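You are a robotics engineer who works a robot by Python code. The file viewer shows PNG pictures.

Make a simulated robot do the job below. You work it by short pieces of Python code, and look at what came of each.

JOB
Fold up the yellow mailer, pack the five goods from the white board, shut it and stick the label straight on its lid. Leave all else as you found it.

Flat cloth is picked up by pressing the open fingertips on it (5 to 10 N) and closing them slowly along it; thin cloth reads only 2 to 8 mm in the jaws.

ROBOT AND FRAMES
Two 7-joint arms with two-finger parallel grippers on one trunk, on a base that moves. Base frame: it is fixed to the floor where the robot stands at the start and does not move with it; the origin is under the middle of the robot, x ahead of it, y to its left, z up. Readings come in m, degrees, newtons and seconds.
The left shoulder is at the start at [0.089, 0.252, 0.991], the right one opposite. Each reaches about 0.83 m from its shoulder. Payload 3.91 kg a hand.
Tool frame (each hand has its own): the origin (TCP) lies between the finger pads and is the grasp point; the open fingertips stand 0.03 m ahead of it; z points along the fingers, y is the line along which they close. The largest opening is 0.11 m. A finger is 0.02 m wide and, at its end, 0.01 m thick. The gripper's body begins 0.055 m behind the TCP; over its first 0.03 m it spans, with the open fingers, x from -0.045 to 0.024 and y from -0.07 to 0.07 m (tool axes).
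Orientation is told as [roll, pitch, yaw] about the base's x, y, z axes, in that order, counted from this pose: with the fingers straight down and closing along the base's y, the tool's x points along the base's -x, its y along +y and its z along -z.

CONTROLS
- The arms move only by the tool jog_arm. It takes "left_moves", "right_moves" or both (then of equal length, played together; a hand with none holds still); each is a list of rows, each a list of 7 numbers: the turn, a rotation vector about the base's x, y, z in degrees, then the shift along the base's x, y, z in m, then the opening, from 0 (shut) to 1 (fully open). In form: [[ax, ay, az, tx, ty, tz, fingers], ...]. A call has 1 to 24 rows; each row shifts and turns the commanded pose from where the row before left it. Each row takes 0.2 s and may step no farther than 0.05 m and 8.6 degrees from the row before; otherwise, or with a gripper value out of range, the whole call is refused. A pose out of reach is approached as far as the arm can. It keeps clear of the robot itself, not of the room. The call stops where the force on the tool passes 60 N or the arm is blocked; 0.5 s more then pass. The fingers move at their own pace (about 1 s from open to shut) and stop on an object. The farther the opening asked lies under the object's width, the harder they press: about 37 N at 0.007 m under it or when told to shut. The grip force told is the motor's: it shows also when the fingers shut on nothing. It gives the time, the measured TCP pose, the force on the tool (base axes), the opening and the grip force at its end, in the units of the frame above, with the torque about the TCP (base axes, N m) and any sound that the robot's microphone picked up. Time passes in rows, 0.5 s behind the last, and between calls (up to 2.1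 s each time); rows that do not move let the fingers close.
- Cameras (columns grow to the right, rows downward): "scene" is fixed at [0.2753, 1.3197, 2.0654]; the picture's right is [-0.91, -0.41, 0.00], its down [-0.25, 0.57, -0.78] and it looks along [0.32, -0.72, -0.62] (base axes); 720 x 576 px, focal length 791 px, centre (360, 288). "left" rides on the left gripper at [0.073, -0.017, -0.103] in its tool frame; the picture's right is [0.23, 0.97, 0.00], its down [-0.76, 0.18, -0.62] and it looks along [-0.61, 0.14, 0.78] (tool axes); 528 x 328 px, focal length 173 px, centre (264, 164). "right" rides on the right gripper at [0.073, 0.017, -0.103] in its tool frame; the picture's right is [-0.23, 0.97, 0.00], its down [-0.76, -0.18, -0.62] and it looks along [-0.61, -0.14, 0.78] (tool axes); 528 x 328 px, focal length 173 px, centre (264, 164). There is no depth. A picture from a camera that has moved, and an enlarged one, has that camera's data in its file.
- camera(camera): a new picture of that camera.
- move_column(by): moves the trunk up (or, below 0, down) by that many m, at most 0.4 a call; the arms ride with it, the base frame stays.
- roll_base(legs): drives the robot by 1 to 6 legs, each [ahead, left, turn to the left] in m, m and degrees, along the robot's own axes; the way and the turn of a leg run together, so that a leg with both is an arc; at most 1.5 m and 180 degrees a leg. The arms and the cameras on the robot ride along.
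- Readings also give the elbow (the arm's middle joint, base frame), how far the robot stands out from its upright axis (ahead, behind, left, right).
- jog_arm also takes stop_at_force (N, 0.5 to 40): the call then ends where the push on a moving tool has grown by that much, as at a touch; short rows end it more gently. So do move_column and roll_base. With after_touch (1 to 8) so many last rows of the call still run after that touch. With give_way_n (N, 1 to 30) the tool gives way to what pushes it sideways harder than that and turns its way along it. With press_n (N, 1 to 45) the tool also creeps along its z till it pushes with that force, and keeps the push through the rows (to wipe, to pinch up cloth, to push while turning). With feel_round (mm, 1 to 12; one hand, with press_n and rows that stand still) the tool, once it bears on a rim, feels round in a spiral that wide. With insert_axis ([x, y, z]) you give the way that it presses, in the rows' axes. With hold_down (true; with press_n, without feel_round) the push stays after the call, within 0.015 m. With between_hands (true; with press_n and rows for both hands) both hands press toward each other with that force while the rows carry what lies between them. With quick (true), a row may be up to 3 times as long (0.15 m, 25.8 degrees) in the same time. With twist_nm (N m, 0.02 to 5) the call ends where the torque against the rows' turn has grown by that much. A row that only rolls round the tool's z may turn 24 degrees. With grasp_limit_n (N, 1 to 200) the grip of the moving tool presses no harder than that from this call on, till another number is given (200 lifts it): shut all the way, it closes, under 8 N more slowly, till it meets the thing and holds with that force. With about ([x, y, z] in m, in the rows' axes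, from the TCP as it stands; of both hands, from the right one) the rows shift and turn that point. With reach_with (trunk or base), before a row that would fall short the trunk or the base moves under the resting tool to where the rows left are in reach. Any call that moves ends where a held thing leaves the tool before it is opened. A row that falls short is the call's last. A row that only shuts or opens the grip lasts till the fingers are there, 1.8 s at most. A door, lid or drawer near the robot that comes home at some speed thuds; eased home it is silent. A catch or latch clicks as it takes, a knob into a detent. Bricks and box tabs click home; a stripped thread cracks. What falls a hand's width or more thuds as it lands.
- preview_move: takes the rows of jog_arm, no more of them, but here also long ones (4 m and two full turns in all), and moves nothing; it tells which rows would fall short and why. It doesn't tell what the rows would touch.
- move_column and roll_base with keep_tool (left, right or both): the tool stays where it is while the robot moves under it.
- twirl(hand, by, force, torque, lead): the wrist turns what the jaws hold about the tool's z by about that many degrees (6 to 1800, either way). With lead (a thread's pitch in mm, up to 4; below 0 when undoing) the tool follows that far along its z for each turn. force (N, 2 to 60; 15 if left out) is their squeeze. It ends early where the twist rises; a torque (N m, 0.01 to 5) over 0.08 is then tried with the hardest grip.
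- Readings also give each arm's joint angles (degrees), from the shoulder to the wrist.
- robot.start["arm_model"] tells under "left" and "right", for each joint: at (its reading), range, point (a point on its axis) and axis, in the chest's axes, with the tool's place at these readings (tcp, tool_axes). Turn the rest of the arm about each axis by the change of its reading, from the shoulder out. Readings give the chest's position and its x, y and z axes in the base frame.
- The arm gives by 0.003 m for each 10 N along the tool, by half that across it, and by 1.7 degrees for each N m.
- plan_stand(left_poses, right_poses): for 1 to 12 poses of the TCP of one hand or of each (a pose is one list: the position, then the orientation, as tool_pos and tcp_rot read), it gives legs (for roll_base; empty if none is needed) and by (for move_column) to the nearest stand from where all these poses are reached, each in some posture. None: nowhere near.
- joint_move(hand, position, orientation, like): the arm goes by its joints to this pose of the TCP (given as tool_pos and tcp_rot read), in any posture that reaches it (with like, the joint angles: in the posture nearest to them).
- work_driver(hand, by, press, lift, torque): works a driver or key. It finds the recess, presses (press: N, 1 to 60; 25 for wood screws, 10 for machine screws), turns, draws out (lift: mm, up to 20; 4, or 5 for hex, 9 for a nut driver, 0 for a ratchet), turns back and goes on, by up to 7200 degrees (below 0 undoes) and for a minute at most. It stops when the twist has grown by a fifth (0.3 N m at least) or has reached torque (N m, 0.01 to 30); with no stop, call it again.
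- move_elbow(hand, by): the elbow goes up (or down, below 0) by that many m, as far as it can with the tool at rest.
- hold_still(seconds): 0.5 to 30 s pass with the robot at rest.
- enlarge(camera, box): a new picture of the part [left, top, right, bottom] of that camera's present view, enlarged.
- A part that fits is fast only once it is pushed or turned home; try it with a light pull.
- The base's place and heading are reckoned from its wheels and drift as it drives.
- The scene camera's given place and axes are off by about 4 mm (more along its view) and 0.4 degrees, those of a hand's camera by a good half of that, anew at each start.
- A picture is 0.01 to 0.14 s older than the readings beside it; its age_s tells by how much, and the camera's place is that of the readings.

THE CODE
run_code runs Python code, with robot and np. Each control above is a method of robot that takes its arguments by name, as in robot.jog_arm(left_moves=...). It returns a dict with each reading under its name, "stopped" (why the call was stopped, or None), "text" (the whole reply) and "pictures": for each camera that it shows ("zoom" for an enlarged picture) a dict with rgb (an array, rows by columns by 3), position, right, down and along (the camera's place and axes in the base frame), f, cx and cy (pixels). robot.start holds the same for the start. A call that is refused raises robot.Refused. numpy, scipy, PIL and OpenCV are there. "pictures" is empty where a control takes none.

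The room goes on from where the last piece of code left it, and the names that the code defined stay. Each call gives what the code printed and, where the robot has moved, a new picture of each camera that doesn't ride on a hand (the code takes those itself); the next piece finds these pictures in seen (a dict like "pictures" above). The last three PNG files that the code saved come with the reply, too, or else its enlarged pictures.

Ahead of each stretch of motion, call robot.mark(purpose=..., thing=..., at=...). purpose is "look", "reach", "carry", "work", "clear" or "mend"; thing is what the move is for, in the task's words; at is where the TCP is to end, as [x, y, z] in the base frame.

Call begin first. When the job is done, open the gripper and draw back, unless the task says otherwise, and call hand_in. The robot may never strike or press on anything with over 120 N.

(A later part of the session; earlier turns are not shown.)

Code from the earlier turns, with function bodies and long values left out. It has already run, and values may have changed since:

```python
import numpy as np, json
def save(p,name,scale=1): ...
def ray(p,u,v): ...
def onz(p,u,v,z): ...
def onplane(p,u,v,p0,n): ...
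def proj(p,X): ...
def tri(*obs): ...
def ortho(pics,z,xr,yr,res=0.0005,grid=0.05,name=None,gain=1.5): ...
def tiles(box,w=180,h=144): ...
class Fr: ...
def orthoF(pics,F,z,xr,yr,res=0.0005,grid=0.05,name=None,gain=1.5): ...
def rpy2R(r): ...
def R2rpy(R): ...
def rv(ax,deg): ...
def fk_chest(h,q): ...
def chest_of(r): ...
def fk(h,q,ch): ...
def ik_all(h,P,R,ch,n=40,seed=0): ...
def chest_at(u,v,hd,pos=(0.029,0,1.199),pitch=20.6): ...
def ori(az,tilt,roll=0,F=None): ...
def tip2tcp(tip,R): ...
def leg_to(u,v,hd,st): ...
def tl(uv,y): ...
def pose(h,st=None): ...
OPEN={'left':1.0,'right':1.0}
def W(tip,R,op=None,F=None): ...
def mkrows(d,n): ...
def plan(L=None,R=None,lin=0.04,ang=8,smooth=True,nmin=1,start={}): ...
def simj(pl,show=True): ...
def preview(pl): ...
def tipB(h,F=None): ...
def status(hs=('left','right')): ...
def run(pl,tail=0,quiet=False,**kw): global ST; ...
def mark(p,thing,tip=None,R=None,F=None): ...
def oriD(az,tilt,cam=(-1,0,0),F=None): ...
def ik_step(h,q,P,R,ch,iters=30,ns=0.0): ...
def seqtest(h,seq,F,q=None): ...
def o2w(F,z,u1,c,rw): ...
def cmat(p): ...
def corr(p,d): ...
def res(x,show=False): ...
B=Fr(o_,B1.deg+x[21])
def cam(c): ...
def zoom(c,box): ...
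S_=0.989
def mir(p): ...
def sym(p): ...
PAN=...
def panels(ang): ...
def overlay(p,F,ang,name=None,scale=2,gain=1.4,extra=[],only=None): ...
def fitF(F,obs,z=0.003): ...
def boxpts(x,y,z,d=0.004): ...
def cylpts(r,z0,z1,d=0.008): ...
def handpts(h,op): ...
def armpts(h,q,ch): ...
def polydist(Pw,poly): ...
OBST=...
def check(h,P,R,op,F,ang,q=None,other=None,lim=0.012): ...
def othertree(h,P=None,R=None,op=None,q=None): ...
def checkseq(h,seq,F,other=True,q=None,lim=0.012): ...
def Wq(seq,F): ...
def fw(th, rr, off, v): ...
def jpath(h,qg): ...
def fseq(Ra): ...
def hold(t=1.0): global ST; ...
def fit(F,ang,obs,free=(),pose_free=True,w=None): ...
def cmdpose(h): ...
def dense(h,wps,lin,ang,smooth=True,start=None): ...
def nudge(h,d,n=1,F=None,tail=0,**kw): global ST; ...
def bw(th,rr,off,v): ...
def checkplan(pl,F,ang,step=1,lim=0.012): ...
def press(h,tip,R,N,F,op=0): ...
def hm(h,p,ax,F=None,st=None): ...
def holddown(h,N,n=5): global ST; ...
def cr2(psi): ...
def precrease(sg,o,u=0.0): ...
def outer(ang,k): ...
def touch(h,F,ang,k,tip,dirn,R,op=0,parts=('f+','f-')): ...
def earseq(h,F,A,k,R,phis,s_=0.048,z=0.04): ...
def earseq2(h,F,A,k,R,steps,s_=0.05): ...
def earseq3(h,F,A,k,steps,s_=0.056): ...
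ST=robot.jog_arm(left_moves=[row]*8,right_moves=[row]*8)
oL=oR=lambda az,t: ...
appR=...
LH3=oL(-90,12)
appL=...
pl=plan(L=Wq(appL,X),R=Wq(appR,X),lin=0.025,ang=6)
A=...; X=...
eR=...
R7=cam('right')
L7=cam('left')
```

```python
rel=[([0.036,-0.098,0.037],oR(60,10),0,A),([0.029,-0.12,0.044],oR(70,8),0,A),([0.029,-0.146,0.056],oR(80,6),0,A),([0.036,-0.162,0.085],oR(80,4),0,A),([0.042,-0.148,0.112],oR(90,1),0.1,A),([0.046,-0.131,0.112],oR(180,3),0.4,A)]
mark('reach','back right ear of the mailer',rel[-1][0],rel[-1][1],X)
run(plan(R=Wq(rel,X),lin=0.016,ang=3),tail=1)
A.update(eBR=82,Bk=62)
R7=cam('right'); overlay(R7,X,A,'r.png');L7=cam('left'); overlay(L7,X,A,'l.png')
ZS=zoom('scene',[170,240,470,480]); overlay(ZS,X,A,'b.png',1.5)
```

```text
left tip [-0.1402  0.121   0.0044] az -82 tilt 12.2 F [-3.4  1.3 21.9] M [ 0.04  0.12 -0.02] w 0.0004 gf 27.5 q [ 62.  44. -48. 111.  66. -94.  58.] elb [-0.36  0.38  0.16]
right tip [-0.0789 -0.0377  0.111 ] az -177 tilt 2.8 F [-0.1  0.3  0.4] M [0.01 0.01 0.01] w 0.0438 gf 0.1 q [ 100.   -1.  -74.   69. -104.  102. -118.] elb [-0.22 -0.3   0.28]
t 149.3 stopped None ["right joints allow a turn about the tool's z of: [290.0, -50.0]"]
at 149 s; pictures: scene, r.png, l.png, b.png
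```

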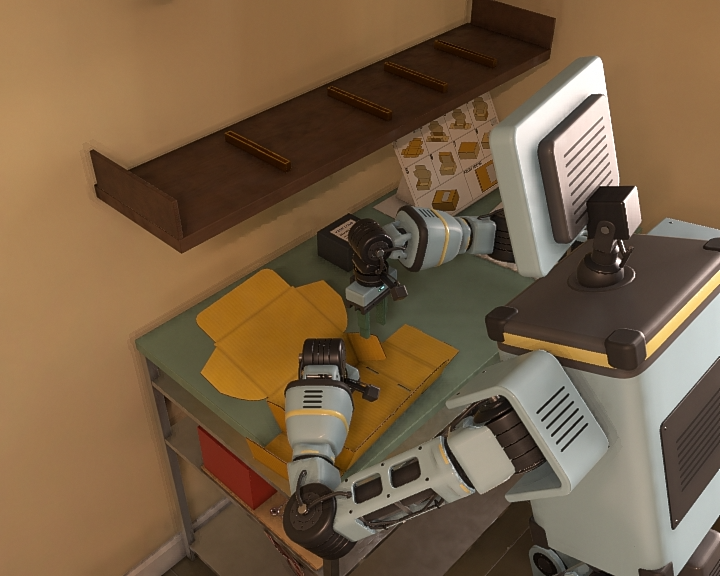

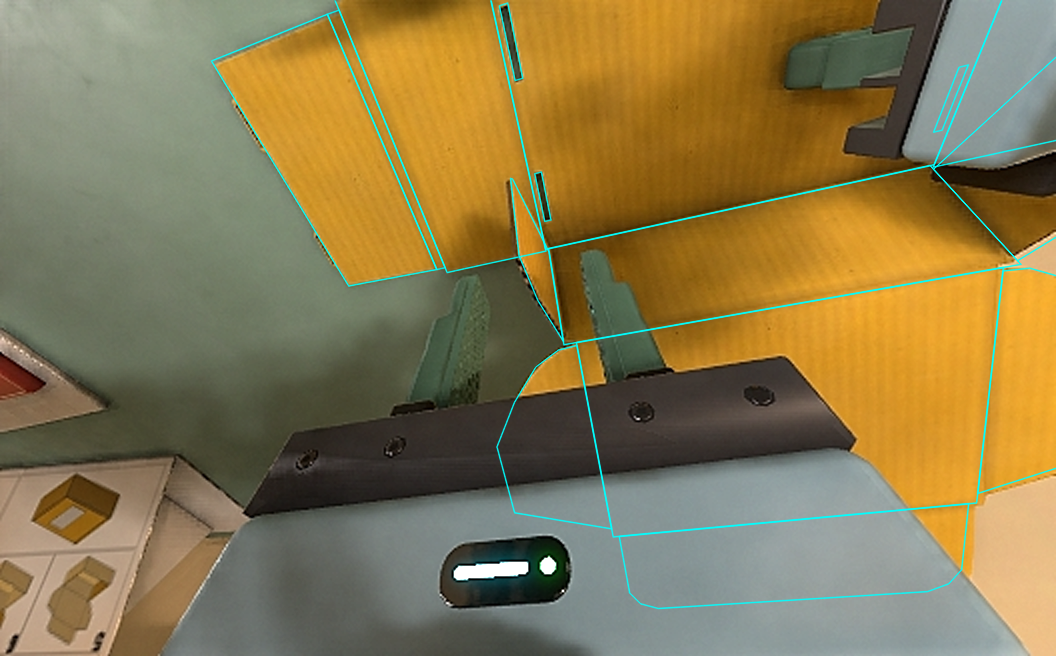

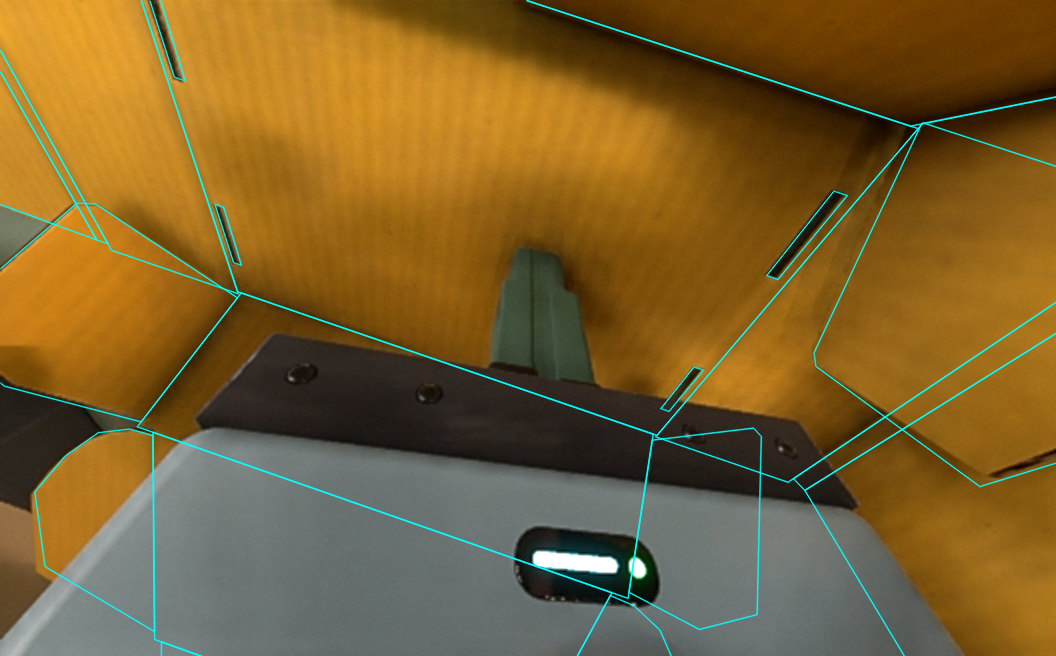

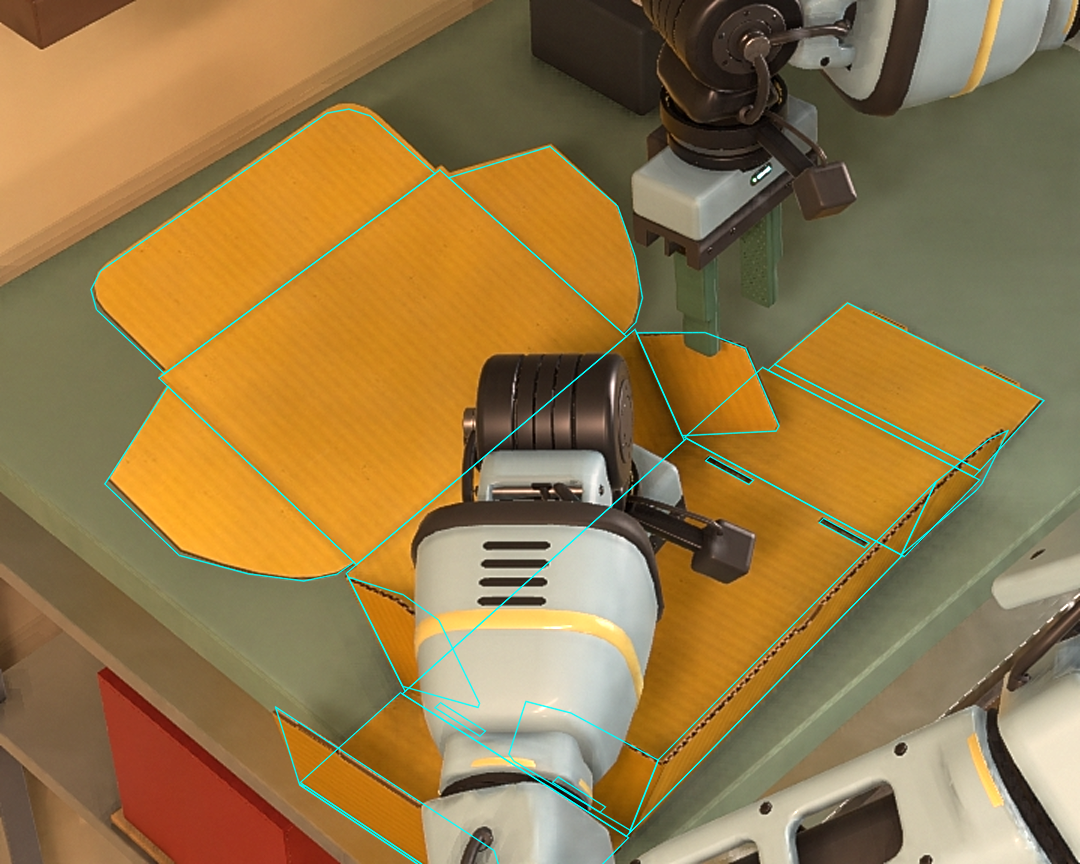

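```python
def backrot(tip,R,deg):
    Rm=rv([0,-1,0],deg); h=np.array([0.079,0,0.003]); return Rm@(np.array(tip)-h)+h, X.R@Rm@X.R.T@R
Rend=ori(0,18,0,X); tend=[0.042,-0.1268,0.0068]
seq=[]
for th in (62,68,75,82,88):
    t,R=backrot(tend,Rend,th-88); seq.append((t,R,0.03,dict(A,Bk=th,eBR=90)))
t0,R0_=seq[0][:2]
_=checkseq('right',[(t0+[0.008,-0.002,0.06],R0_,0.4,A),(t0,R0_,0.35,A)]+seq,X,lim=0.008)
pl=plan(R=[W(t0+[0.008,-0.002,0.06],R0_,0.4,X),W(t0,R0_,0.3,X)]+Wq(seq,X),lin=0.02,ang=4);a=preview(pl)
```

```text
[ 0.055 -0.129  0.083] [ 104.   -4.  -85.   58.  -91.   95. -124.]  | 
[ 0.047 -0.127  0.023] [ 104.   -4.  -97.   58.  -85.   85. -124.]  | 
[ 0.047 -0.127  0.023] [ 104.   -4.  -98.   58.  -85.   85. -124.]  | f+~eBR 0, f-~eBR 3, body~eBR 7
[ 0.046 -0.127  0.019] [ 104.   -1.  -99.   67.  -90.   81. -118.]  | f+~eBR 0, f-~eBR 3, body~eBR 7
[ 0.044 -0.127  0.015] [ 105.    2. -101.   75.  -97.   77. -110.]  | f+~eBR 0, f-~eBR 3, body~eBR 7
[ 0.043 -0.127  0.011] [ 105.    3. -102.   82. -105.   74. -103.]  | f+~bot 6, f+~eBR 0, f+~sR 7, f-~bot 6, f-~eBR 3, f-~sR 6, body~eBR 7
[ 0.042 -0.127  0.007] [ 105.    4. -105.   87. -113.   72.  -96.]  | f+~bot 1, f+~eBR 0, f+~sR 3, f+~TABLE 4, f-~bot 1, f-~eBR 3, f-~sR 1, f-~TABLE 4, body~eBR 7
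every row is in reach
at 149 s; pictures: scene
```

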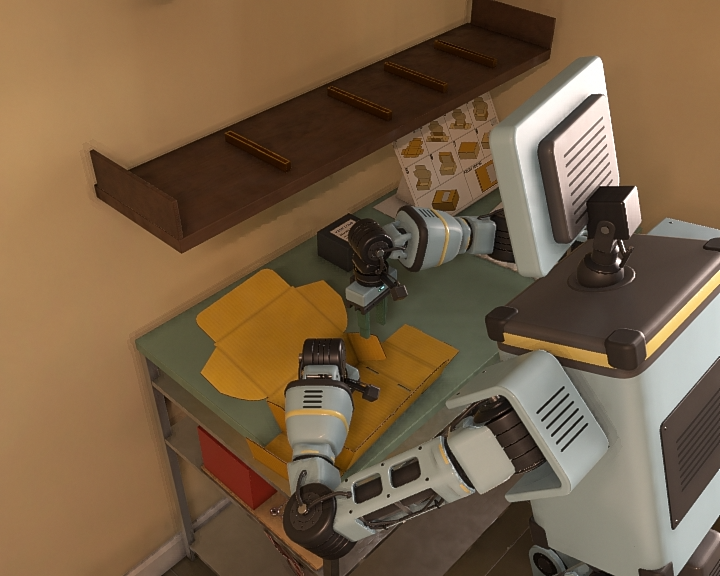

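```python
HZ=0.0015
tend=[0.042,-0.1255,0.0072]
seq=[]
for th in (62,68,75,82,88):
    t,R=backrot(tend,Rend,th-88); seq.append((t,R,0.0,dict(A,Bk=th,eBR=90)))
t0,R0_=seq[0][:2]
mark('reach','back right ear of the mailer',t0,R0_,X)
run(plan(R=[W(t0+[0.008,-0.003,0.06],R0_,0.4,X),W(t0+[0,-0.001,0],R0_,0.3,X)],lin=0.018,ang=4),quiet=True)
ST=robot.jog_arm(right_moves=[[0,0,0,0,0,0,0.0]]*2);OPEN['right']=0.0;status();print(tipB('right',X))
R7=cam('right'); overlay(R7,X,dict(A,eBR=90),'r.png')
```

```text
left tip [-0.1402  0.1209  0.0044] az -81 tilt 12.3 F [-4.4  0.8 22.9] M [ 0.04  0.12 -0.04] w 0.0004 gf 27.7 q [ 62.  44. -48. 111.  66. -94.  58.] elb [-0.36  0.38  0.16]
right tip [-0.0806 -0.0331  0.0215] az -175 tilt 8.3 F [-0.2  3.  -0.4] M [0.1  0.06 0.08] w 0.0023 gf 37.5 q [  93.   -4.  -78.   58. -105.   96. -125.] elb [-0.23 -0.28  0.24]
t 152.0 stopped None ["right joints allow a turn about the tool's z of: [310.0, -40.0]"]
[ 0.0466 -0.1256  0.0215]
at 152 s; pictures: scene, r.png
```

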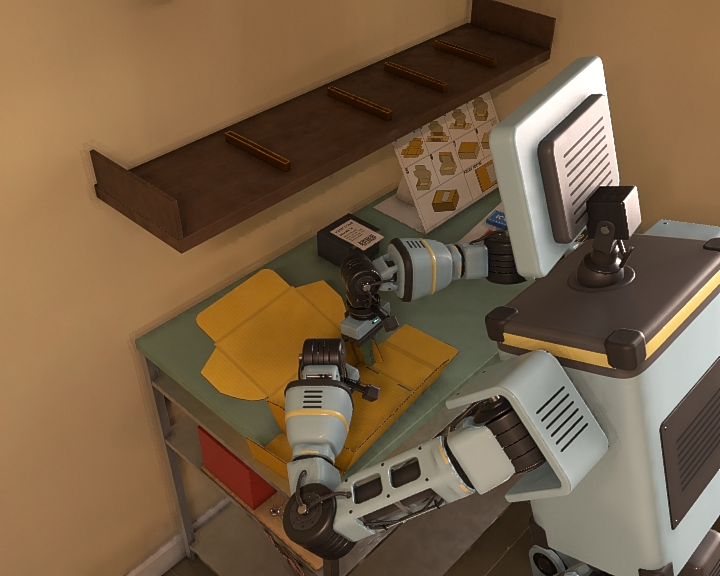

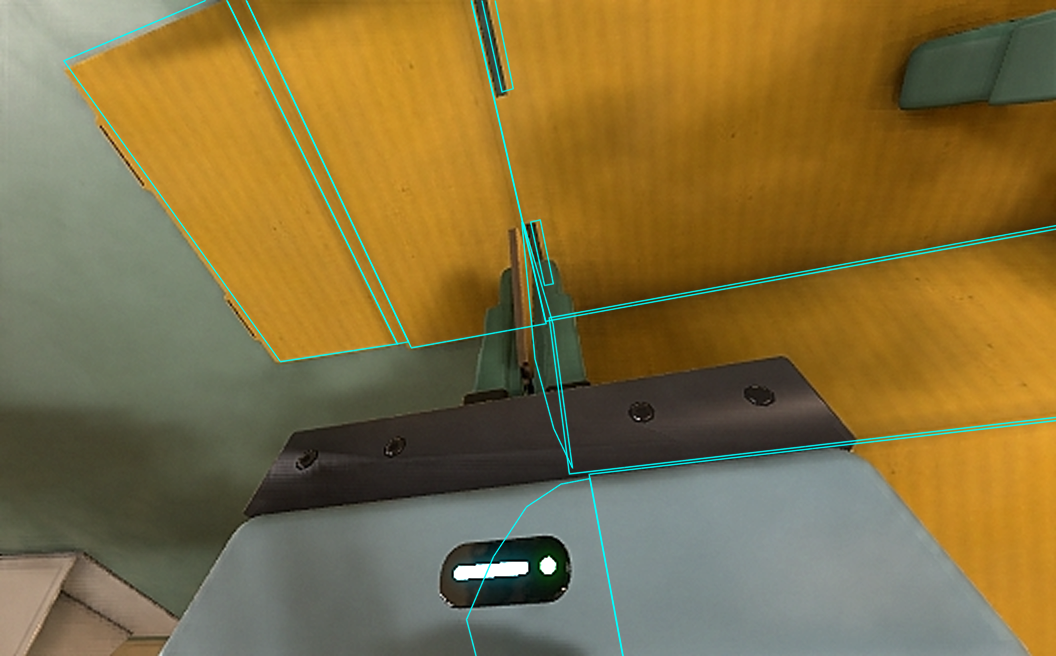

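```python
import inspect
status()
print(A)
print(X.o,X.deg, B.o,B.deg)
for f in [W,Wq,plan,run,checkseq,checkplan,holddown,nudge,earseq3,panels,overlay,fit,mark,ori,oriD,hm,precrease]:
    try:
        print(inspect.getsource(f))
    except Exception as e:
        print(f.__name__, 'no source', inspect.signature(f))
for s in seq: print(np.round(s[0],4), s[2], {k:round(v,1) for k,v in s[3].items()})
p=cam('scene'); overlay(p,X,A,'ov.png')
```

```text
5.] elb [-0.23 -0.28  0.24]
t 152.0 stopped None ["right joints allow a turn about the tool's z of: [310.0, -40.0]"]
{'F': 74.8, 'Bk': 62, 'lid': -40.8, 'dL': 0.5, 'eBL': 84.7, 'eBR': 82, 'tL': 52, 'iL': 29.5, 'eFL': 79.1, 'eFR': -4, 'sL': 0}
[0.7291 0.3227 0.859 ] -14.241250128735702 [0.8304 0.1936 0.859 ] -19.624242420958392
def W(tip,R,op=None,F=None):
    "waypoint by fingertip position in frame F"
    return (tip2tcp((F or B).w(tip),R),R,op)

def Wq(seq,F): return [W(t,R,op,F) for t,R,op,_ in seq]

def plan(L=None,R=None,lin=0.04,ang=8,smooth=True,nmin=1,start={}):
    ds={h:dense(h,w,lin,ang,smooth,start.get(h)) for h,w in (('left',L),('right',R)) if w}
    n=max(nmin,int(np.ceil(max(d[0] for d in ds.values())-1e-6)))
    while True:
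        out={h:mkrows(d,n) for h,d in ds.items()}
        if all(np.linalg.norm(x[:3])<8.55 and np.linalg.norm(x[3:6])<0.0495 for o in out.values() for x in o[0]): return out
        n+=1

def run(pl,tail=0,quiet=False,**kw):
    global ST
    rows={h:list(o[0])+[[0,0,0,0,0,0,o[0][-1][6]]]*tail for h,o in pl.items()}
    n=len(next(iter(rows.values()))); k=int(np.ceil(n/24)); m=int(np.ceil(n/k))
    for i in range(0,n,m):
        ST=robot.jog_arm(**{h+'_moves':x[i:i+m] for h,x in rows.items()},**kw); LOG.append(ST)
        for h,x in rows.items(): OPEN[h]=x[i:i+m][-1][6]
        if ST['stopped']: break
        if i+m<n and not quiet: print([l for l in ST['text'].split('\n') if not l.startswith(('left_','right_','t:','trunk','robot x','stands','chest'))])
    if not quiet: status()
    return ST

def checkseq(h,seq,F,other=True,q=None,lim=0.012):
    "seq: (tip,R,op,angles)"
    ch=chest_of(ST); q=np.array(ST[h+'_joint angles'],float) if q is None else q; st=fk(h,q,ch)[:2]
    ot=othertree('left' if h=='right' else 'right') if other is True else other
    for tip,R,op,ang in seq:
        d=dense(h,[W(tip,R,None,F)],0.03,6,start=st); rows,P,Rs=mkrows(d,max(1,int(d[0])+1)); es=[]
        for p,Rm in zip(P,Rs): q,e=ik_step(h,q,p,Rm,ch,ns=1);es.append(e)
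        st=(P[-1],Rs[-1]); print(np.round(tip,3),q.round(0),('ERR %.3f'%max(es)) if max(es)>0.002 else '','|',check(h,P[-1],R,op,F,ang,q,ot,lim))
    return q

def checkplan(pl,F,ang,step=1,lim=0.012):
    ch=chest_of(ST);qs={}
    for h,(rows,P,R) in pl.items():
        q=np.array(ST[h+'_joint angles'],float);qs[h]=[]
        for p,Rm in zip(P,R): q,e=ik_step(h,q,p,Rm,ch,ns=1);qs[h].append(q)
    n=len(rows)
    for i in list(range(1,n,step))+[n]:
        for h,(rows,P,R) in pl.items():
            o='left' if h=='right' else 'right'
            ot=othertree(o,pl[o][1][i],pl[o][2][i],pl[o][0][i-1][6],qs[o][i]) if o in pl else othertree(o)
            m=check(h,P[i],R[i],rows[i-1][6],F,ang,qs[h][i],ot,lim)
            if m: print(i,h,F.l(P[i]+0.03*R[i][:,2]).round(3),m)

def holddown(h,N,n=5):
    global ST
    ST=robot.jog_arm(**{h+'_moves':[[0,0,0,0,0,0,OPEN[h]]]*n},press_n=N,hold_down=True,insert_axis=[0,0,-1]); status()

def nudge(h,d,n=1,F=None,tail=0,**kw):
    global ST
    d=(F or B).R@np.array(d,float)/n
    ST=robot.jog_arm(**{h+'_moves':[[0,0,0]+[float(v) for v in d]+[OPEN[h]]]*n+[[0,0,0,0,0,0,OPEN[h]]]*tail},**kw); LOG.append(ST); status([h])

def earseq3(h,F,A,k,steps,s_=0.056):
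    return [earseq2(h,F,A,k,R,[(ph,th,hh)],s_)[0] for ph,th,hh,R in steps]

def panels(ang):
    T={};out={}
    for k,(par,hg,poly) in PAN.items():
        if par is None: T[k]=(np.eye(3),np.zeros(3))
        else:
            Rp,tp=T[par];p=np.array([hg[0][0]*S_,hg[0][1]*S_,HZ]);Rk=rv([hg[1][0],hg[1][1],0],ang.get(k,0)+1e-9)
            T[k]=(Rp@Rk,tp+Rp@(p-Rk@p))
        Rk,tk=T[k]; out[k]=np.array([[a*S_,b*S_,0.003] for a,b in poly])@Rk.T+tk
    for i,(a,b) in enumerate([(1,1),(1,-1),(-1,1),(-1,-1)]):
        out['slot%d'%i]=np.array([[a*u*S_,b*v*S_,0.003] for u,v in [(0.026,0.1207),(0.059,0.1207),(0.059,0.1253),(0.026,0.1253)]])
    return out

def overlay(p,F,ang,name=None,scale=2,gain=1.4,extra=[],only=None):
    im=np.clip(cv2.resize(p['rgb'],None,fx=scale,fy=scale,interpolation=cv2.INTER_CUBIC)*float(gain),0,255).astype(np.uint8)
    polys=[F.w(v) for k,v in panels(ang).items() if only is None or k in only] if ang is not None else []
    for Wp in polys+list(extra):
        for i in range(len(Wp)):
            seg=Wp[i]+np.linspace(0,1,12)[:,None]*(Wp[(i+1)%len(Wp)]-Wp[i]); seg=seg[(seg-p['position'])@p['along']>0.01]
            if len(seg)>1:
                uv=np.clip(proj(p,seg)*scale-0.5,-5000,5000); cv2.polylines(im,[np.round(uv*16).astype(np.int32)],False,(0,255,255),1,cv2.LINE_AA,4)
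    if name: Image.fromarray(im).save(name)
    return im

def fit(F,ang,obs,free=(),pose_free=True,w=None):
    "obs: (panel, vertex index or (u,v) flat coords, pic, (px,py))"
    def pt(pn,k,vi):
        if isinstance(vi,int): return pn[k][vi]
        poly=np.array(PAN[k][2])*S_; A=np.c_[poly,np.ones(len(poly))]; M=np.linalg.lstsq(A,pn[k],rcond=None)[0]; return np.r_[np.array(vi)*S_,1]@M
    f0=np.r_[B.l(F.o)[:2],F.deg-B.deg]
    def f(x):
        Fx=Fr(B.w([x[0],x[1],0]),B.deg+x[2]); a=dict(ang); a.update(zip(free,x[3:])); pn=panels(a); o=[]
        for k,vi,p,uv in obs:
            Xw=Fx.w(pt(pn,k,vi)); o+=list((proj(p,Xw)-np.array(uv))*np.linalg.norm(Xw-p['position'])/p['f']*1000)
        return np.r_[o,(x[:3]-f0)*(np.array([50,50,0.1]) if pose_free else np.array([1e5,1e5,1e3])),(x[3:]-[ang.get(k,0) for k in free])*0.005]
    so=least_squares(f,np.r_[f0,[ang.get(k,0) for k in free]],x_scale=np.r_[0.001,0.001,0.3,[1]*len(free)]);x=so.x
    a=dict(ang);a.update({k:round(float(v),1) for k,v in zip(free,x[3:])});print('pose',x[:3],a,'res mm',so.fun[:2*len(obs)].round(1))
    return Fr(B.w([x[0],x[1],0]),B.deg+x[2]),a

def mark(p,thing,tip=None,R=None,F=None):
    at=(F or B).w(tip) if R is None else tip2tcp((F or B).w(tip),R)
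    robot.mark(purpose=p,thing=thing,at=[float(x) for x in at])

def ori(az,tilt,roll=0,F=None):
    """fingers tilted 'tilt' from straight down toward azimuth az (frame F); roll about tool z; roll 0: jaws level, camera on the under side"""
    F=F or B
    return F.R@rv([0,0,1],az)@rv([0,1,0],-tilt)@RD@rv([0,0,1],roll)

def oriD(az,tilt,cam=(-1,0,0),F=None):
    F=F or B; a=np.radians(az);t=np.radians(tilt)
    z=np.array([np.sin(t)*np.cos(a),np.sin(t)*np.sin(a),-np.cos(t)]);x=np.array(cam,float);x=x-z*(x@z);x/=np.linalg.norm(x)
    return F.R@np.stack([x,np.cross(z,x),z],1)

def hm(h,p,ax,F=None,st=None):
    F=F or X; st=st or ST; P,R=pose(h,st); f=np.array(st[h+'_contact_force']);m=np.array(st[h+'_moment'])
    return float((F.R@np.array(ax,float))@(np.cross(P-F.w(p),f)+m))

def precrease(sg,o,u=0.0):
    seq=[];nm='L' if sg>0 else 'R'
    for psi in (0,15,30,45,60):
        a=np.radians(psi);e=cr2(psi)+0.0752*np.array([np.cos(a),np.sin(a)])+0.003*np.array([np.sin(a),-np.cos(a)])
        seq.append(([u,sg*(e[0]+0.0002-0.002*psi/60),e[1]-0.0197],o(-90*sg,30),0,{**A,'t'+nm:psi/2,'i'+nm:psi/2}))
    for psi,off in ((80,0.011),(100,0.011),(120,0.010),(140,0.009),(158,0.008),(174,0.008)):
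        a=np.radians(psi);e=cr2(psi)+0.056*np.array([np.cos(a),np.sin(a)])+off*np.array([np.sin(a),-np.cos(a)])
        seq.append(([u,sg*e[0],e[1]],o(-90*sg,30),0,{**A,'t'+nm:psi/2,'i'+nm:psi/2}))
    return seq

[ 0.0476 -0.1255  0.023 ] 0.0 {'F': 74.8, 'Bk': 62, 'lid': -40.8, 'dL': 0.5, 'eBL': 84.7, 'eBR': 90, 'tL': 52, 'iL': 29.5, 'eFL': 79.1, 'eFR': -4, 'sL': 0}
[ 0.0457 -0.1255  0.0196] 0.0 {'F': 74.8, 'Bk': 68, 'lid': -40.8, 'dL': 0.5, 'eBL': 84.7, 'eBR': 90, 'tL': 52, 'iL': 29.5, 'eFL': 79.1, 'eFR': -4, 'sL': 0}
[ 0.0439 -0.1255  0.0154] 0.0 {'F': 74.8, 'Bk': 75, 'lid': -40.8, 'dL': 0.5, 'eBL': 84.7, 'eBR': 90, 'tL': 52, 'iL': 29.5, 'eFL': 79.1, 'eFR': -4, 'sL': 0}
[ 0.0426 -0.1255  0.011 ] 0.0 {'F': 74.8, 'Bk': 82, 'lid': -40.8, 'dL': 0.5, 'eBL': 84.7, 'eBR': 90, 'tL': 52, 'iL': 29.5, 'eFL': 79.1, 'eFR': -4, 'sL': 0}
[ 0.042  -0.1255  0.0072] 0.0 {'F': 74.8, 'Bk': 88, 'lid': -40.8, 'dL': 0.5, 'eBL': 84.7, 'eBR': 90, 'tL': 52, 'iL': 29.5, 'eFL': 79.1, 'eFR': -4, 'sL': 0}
at 152 s; pictures: ov.png
```

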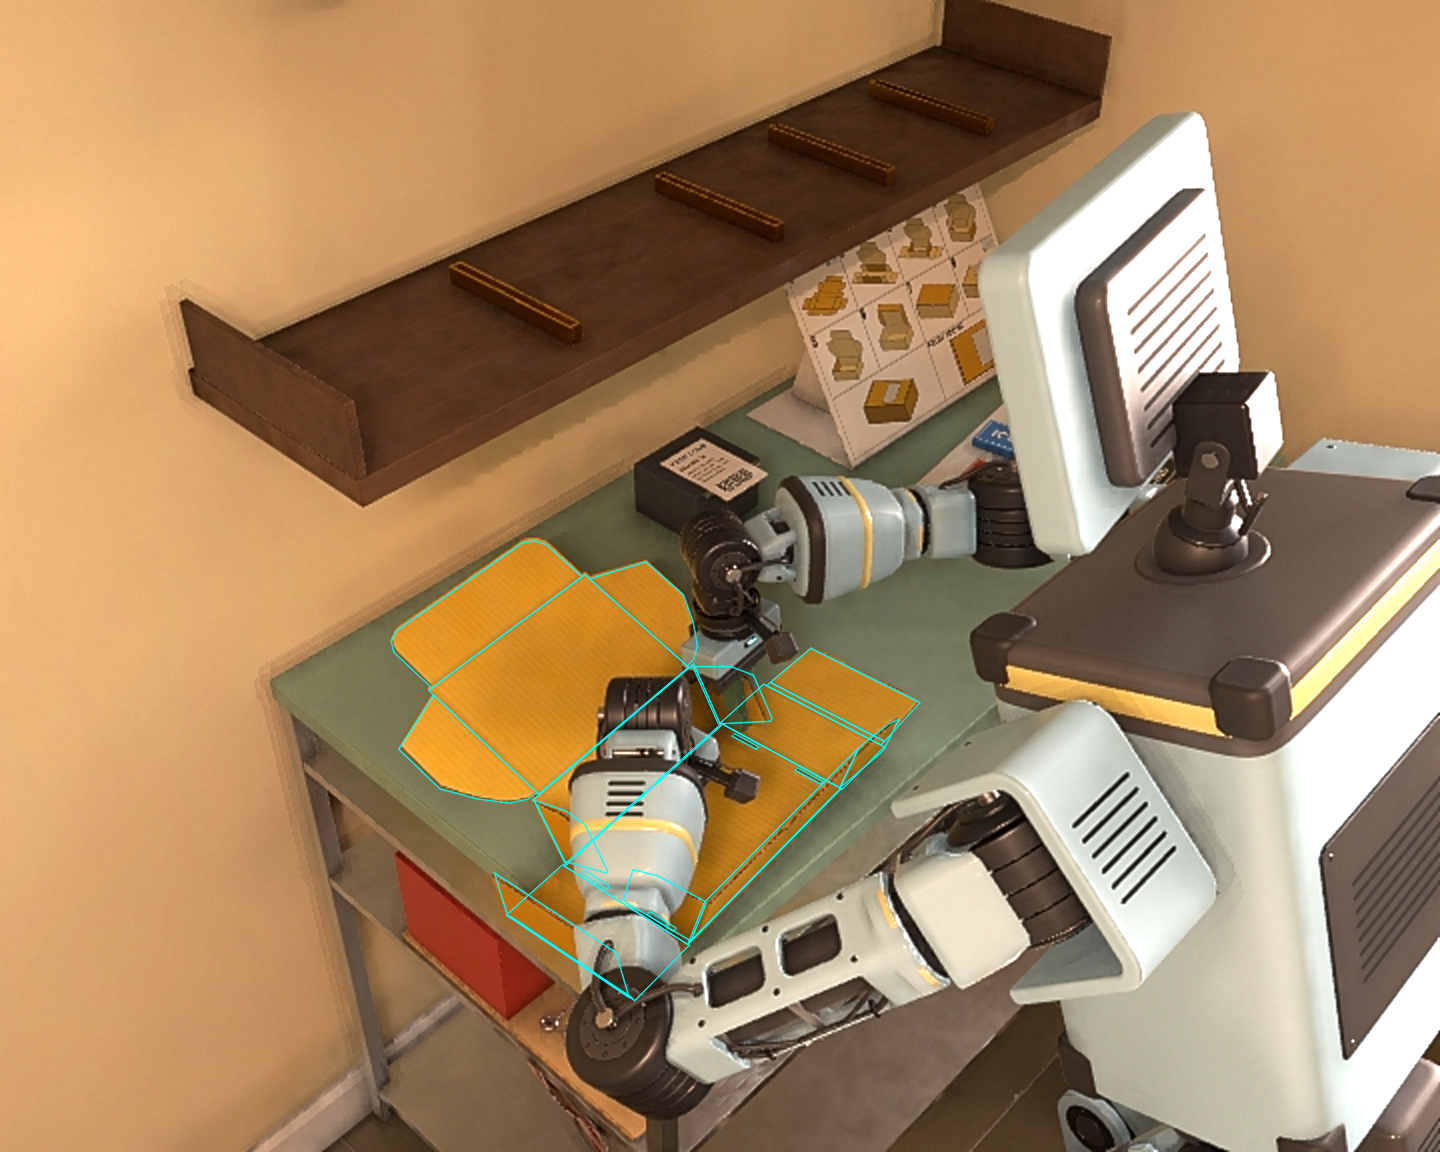

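```python
pl=plan(R=Wq(seq[1:],X),lin=0.01,ang=4)
print(len(pl['right'][0]))
mark('work','back wall of the mailer',seq[-1][0],seq[-1][1],X)
run(pl,tail=2)
print(tipB('right',X),tipB('left',X))
A['Bk']=88;A['eBR']=90
p=cam('scene'); overlay(p,X,A,'ov.png')
pr=cam('right'); overlay(pr,X,A,'r.png')
pl_=cam('left'); overlay(pl_,X,A,'l.png')
```

```text
7
left tip [-0.1384  0.1222  0.0049] az -81 tilt 12.3 F [-2.5 -0.1 22.9] M [-0.01  0.08  0.01] w 0.0004 gf 28.2 q [ 62.  44. -48. 111.  66. -94.  58.] elb [-0.36  0.38  0.16]
right tip [-0.0862 -0.0346  0.0069] az 5 tilt 17.3 F [-0.2  2.5  0.4] M [0.01 0.24 0.18] w 0.0023 gf 36.8 q [  90.    6.  -86.   87. -127.   86. -105.] elb [-0.23 -0.34  0.22]
t 154.0 stopped None ["right joints allow a turn about the tool's z of: [300.0, -80.0]"]
[ 0.0408 -0.1265  0.0069] [0.0036 0.0345 0.0049]
at 154 s; pictures: scene, ov.png, r.png, l.png
```

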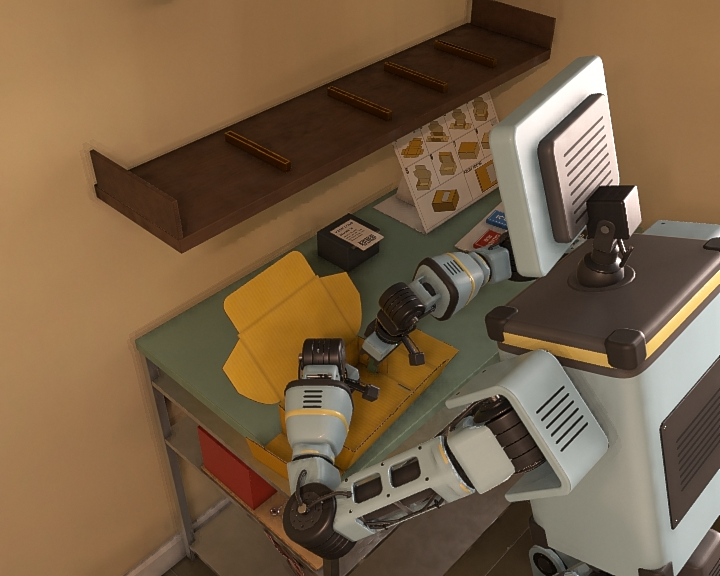

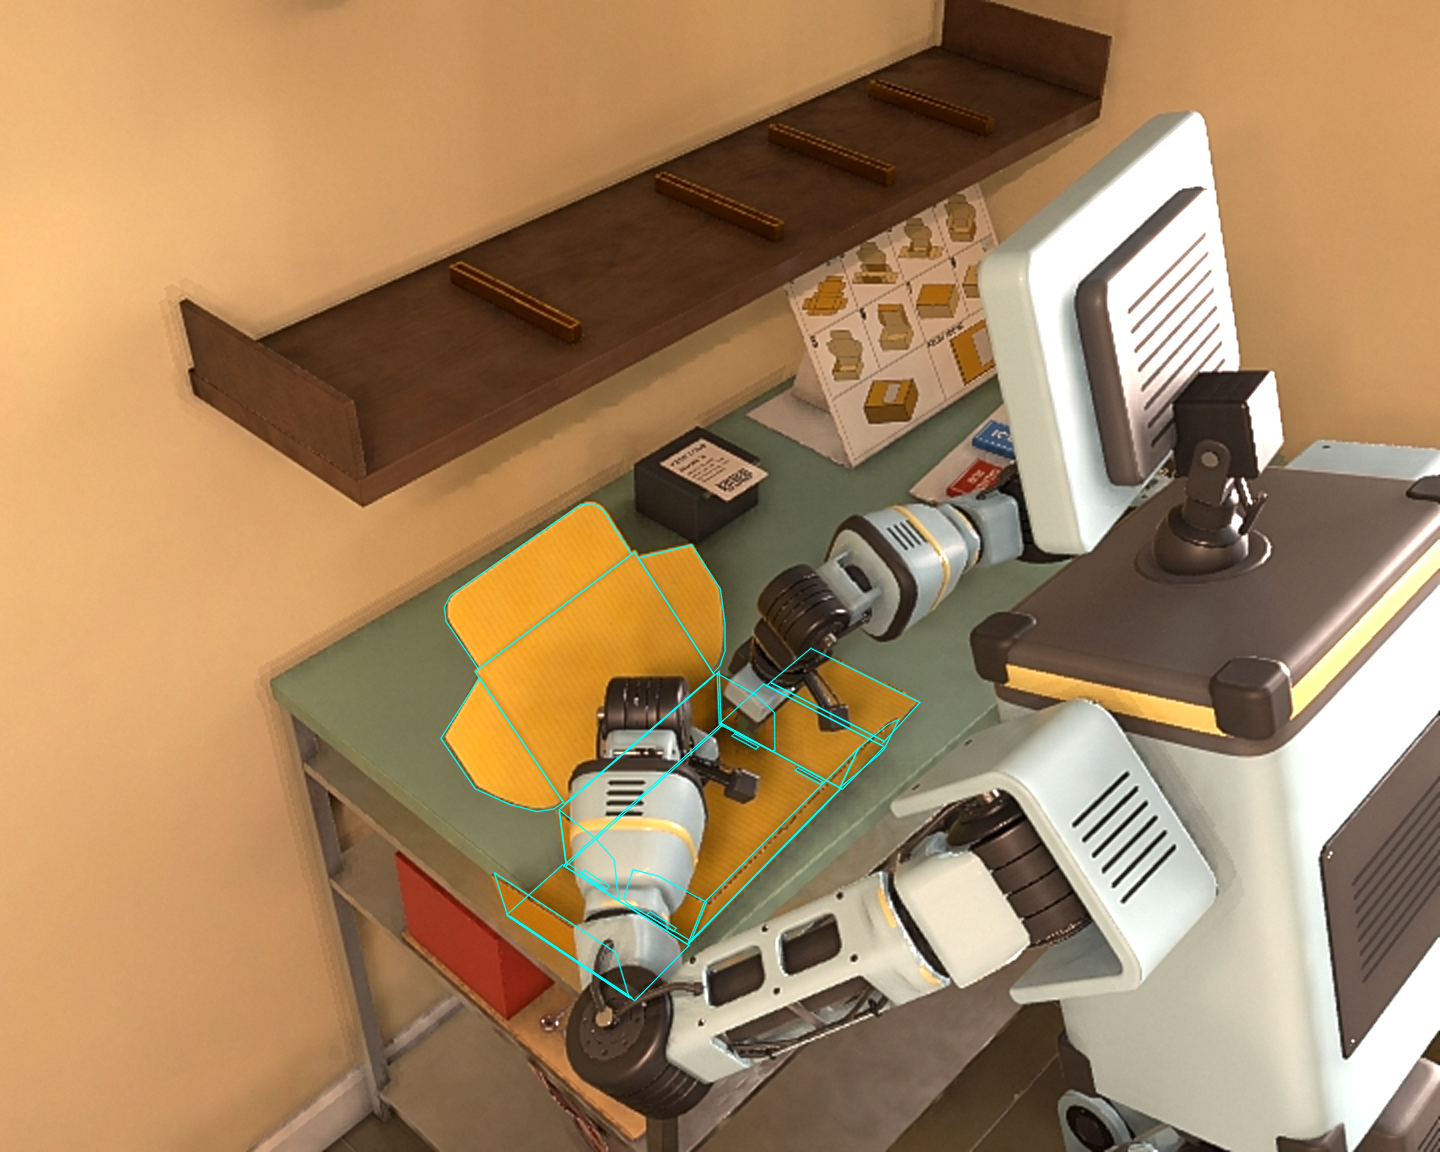

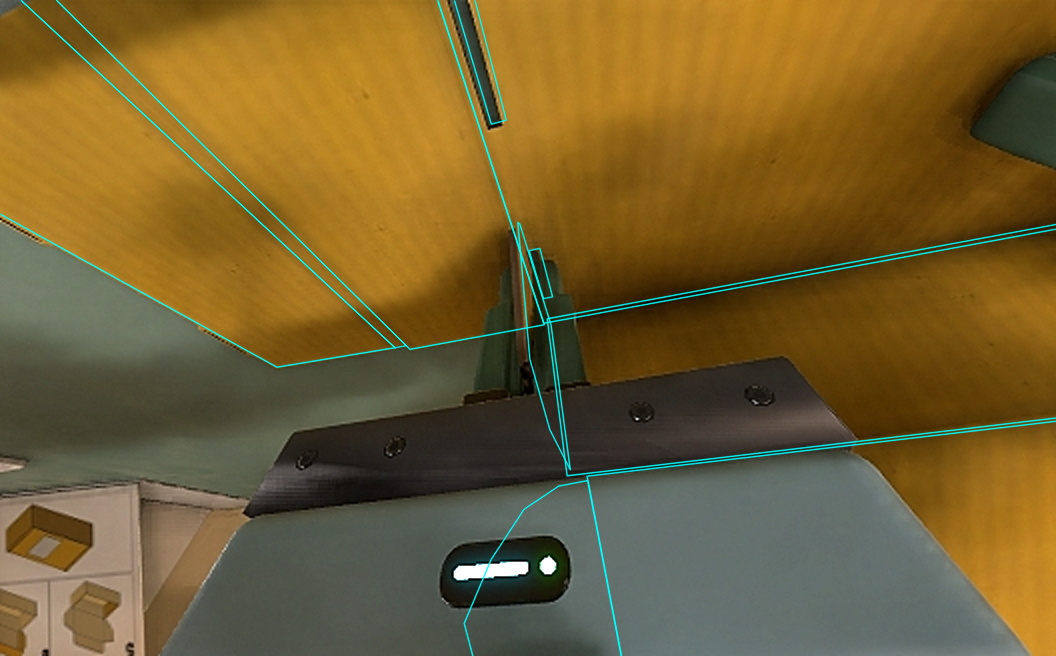

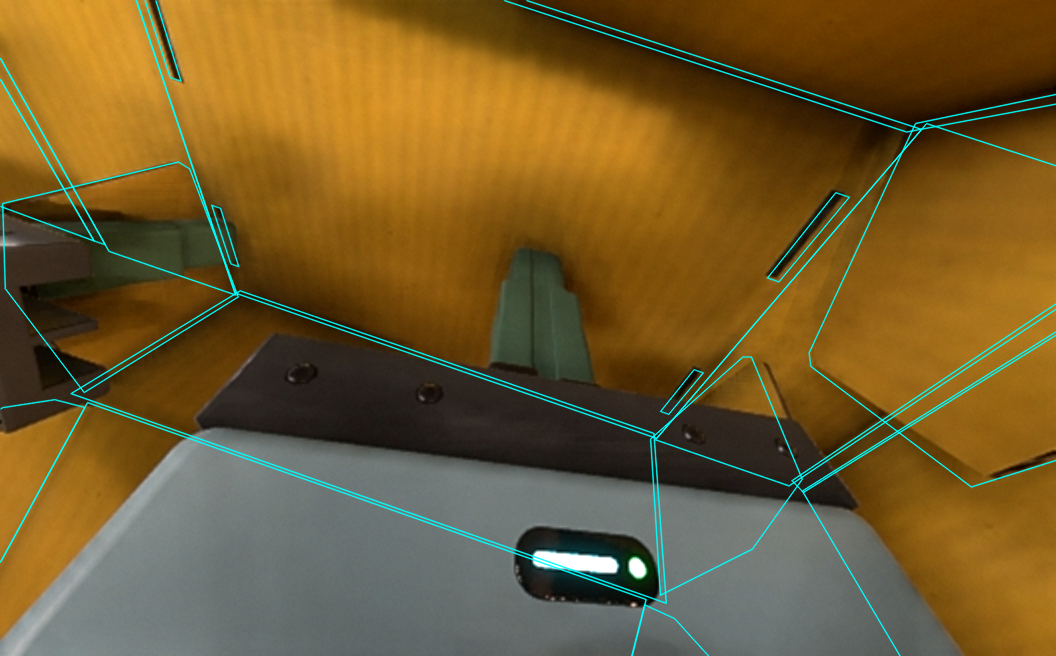

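```python
print({k:v[2] for k,v in PAN.items() if k in('eFL','eBL','iL','sL','tL','dL','tuck','lid','F')}, S_)
print(OBST)
HV=0.1276
def forkP(Po,tau,g,u,sg=1):
    t=np.radians(tau); n=np.array([-np.cos(t),np.sin(t)]); c=np.array(Po)+n*g/2
    return [u,sg*c[0],c[1]], oriD(-90*sg,tau,(-1,0,0),X), g/0.11
def wallpt(th,r,off=0.0015):
    a=np.radians(th); return np.array([HV,HZ])+r*np.array([np.cos(a),np.sin(a)])+off*np.array([np.sin(a),-np.cos(a)])
U=0.035
app=[([0.008,0.05,0.075],oL(-90,16),0,A),([0.02,0.13,0.135],oL(-90,35),0.1,A),([0.03,0.235,0.135],oL(-90,60),0.4,A),([U,0.268,0.075],oL(-90,78),0.55,A),(*forkP((0.238,-0.003),85,0.06,U),A)]
q=checkseq('left',app,X)
rs=[(*forkP((0.188,-0.003),85,0.06,U),{**A,'iL':70})]
for th,tau,g in ((10,85,0.061),(25,82,0.062),(45,73,0.064),(65,57,0.064),(80,44,0.062),(90,35,0.06)):
    rs.append((*forkP(wallpt(th,0.060),tau,g,U),{**A,'sL':th,'eFL':max(79,th),'eBL':max(85,th)}))
q=checkseq('left',rs,X,q=q)
```

```text
{'F': [(-0.1582, 0.1267), (-0.08, 0.1267), (-0.08, -0.1267), (-0.1582, -0.1267)], 'lid': [(0.16, 0.1185), (0.3165, 0.1185), (0.3165, -0.1185), (0.16, -0.1185)], 'tuck': [(0.3165, 0.114), (0.372, 0.114), (0.384, 0.107), (0.39, 0.094), (0.39, -0.094), (0.384, -0.107), (0.372, -0.114), (0.3165, -0.114)], 'eFL': [(-0.0835, 0.1267), (-0.0835, 0.199), (-0.087, 0.2027), (-0.1415, 0.2027), (-0.154, 0.178), (-0.1575, 0.1267)], 'eBL': [(0.0835, 0.1267), (0.0835, 0.199), (0.087, 0.2027), (0.1415, 0.2027), (0.154, 0.178), (0.1575, 0.1267)], 'dL': [(0.162, 0.1185), (0.163, 0.131), (0.172, 0.148), (0.195, 0.168), (0.2275, 0.1885), (0.2855, 0.1885), (0.309, 0.1185)], 'sL': [(-0.0815, 0.129), (0.0815, 0.129), (0.0815, 0.209), (-0.0815, 0.209)], 'tL': [(-0.0772, 0.209), (0.0772, 0.209), (0.0772, 0.216), (-0.0772, 0.216)], 'iL': [(-0.0772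, 0.216), (0.0772, 0.216), (0.0748, 0.292), (-0.0748, 0.292)]} 0.989
{'table': ([-0.247, -0.93, -0.03], [0.371, 0.268, 0]), 'frame': ([-0.235, -0.92, -0.85], [0.36, 0.255, -0.03]), 'shelf': ([0.1, -0.95, 0.36], [0.4, 0.27, 0.46]), 'disp': ([0.188, -0.362, 0], [0.3, -0.243, 0.08]), 'counter': ([-1.3, 0.235, -0.05], [-0.615, 1.2, 0.03]), 'wall': ([0.39, -2, -1], [0.5, 2, 2]), 'rwall': ([-2, -1.1, -1], [2, -0.945, 2])}
[0.008 0.05  0.075] [ 78.  54. -58. 113.  83. -88.  59.]  | 
[0.02  0.13  0.135] [ 80.  71. -57. 105. 111. -76.  34.]  | 
[0.03  0.235 0.135] [ 59.  74. -40.  79. 138. -84.   1.]  | 
[0.035 0.268 0.075] [  49.   56.  -19.   52.  134. -104.  -11.]  | 
[0.035 0.235 0.027] [  48.   45.  -12.   44.  127. -108.  -16.]  | 
[0.035 0.185 0.027] [  41.   42.   -8.   57.  126. -100.  -10.]  | f+~sL 5, f+~tL 4, f+~iL 8, f+~TABLE 10, f-~iL 5
[0.035 0.184 0.041] [  40.   43.   -6.   60.  126. -100.   -7.]  | f+~sL 3, f+~tL 4, f+~iL 9, f+~TABLE 9, f-~iL 0
[0.035 0.178 0.056] [ 39.  44.  -5.  67. 125. -97.  -3.]  | f+~sL 3, f+~tL 8, f-~iL 0
[0.035 0.162 0.073] [ 38.  48.  -6.  78. 121. -91.   5.]  | f+~sL 3, f+~tL 11, f-~iL 1
[0.035 0.137 0.082] [ 43.  55. -15.  91. 112. -83.  17.]  | f+~sL 3, f+~tL 12, f-~iL 5
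[0.035 0.117 0.082] [ 52.  59. -27.  98. 104. -80.  28.]  | f+~eBL 11, f+~sL 3, f-~iL 7
[0.035 0.105 0.079] [ 61.  60. -39. 102.  98. -80.  35.]  | f+~eBL 6, f+~sL 4, f-~iL 7
at 154 s; pictures: none, as the robot has not moved
```

```python
mark('work','hold the mailer down by its ear',[0.042,-0.1255,0.005],seq[-1][1],X)
holddown('right',14,n=4)
pl=plan(L=Wq(app,X),lin=0.045,ang=8)
print(len(pl['left'][0])); checkplan(pl,X,A)
print(preview(pl))
```

```text
left tip [-0.1384  0.1223  0.0049] az -80 tilt 12.2 F [ 0.8 -0.2 22.6] M [-0.    0.04 -0.02] w 0.0004 gf 27.8 q [ 62.  44. -48. 111.  66. -94.  58.] elb [-0.36  0.38  0.16]
right tip [-0.0862 -0.0346  0.0066] az 5 tilt 18.0 F [-2.8  1.  14.7] M [-0.07  0.28  0.14] w 0.0023 gf 37.2 q [  90.    5.  -86.   87. -127.   86. -104.] elb [-0.23 -0.34  0.22]
t 154.9 stopped None ["right joints allow a turn about the tool's z of: [300.0, -80.0]"]
11
every row is in reach
{'stopped': None, 'text': 'every row is in reach', 'every row is in reach': '', 'pictures': {}}
at 155 s; pictures: scene
```

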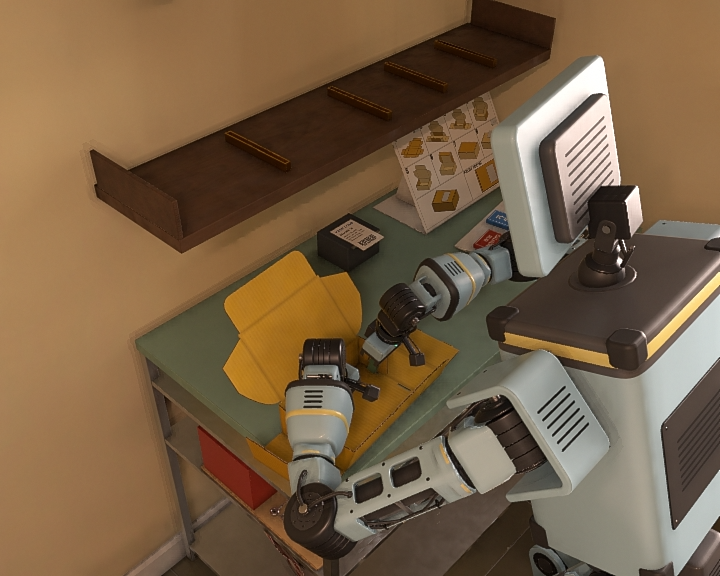

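```python
mark('reach','left side wall of the mailer',app[-1][0],app[-1][1],X)
run(pl)
print(tipB('left',X),tipB('right',X))
pl_=cam('left'); ps=cam('scene')
tab=[B.w(np.array([[-0.247,0.268,0],[0.371,0.268,0],[0.371,-0.93,0],[-0.247,-0.93,0]]))]
overlay(pl_,X,A,'l.png',extra=tab)
z=zoom('scene',[200,330,440,522]); overlay(z,X,A,'z.png',scale=1.5,extra=tab)
```

```text
left tip [-0.1277  0.3262  0.024 ] az -85 tilt 84.6 F [-0.4 -0.6  0.4] M [0.   0.   0.02] w 0.0604 gf 0.1 q [  48.   45.  -11.   44.  126. -108.  -16.] elb [-0.4   0.4   0.14]
right tip [-0.086  -0.0345  0.0067] az 5 tilt 17.9 F [-5.  -3.  15.5] M [-0.09  0.34  0.17] w 0.0023 gf 37.1 q [  90.    6.  -86.   87. -127.   86. -104.] elb [-0.23 -0.34  0.22]
t 158.2 stopped None ["left joints allow a turn about the tool's z of: [160.0, -200.0]"]
[0.0334 0.2365 0.024 ] [ 0.0411 -0.1264  0.0067]
at 158 s; pictures: scene, l.png, z.png
```

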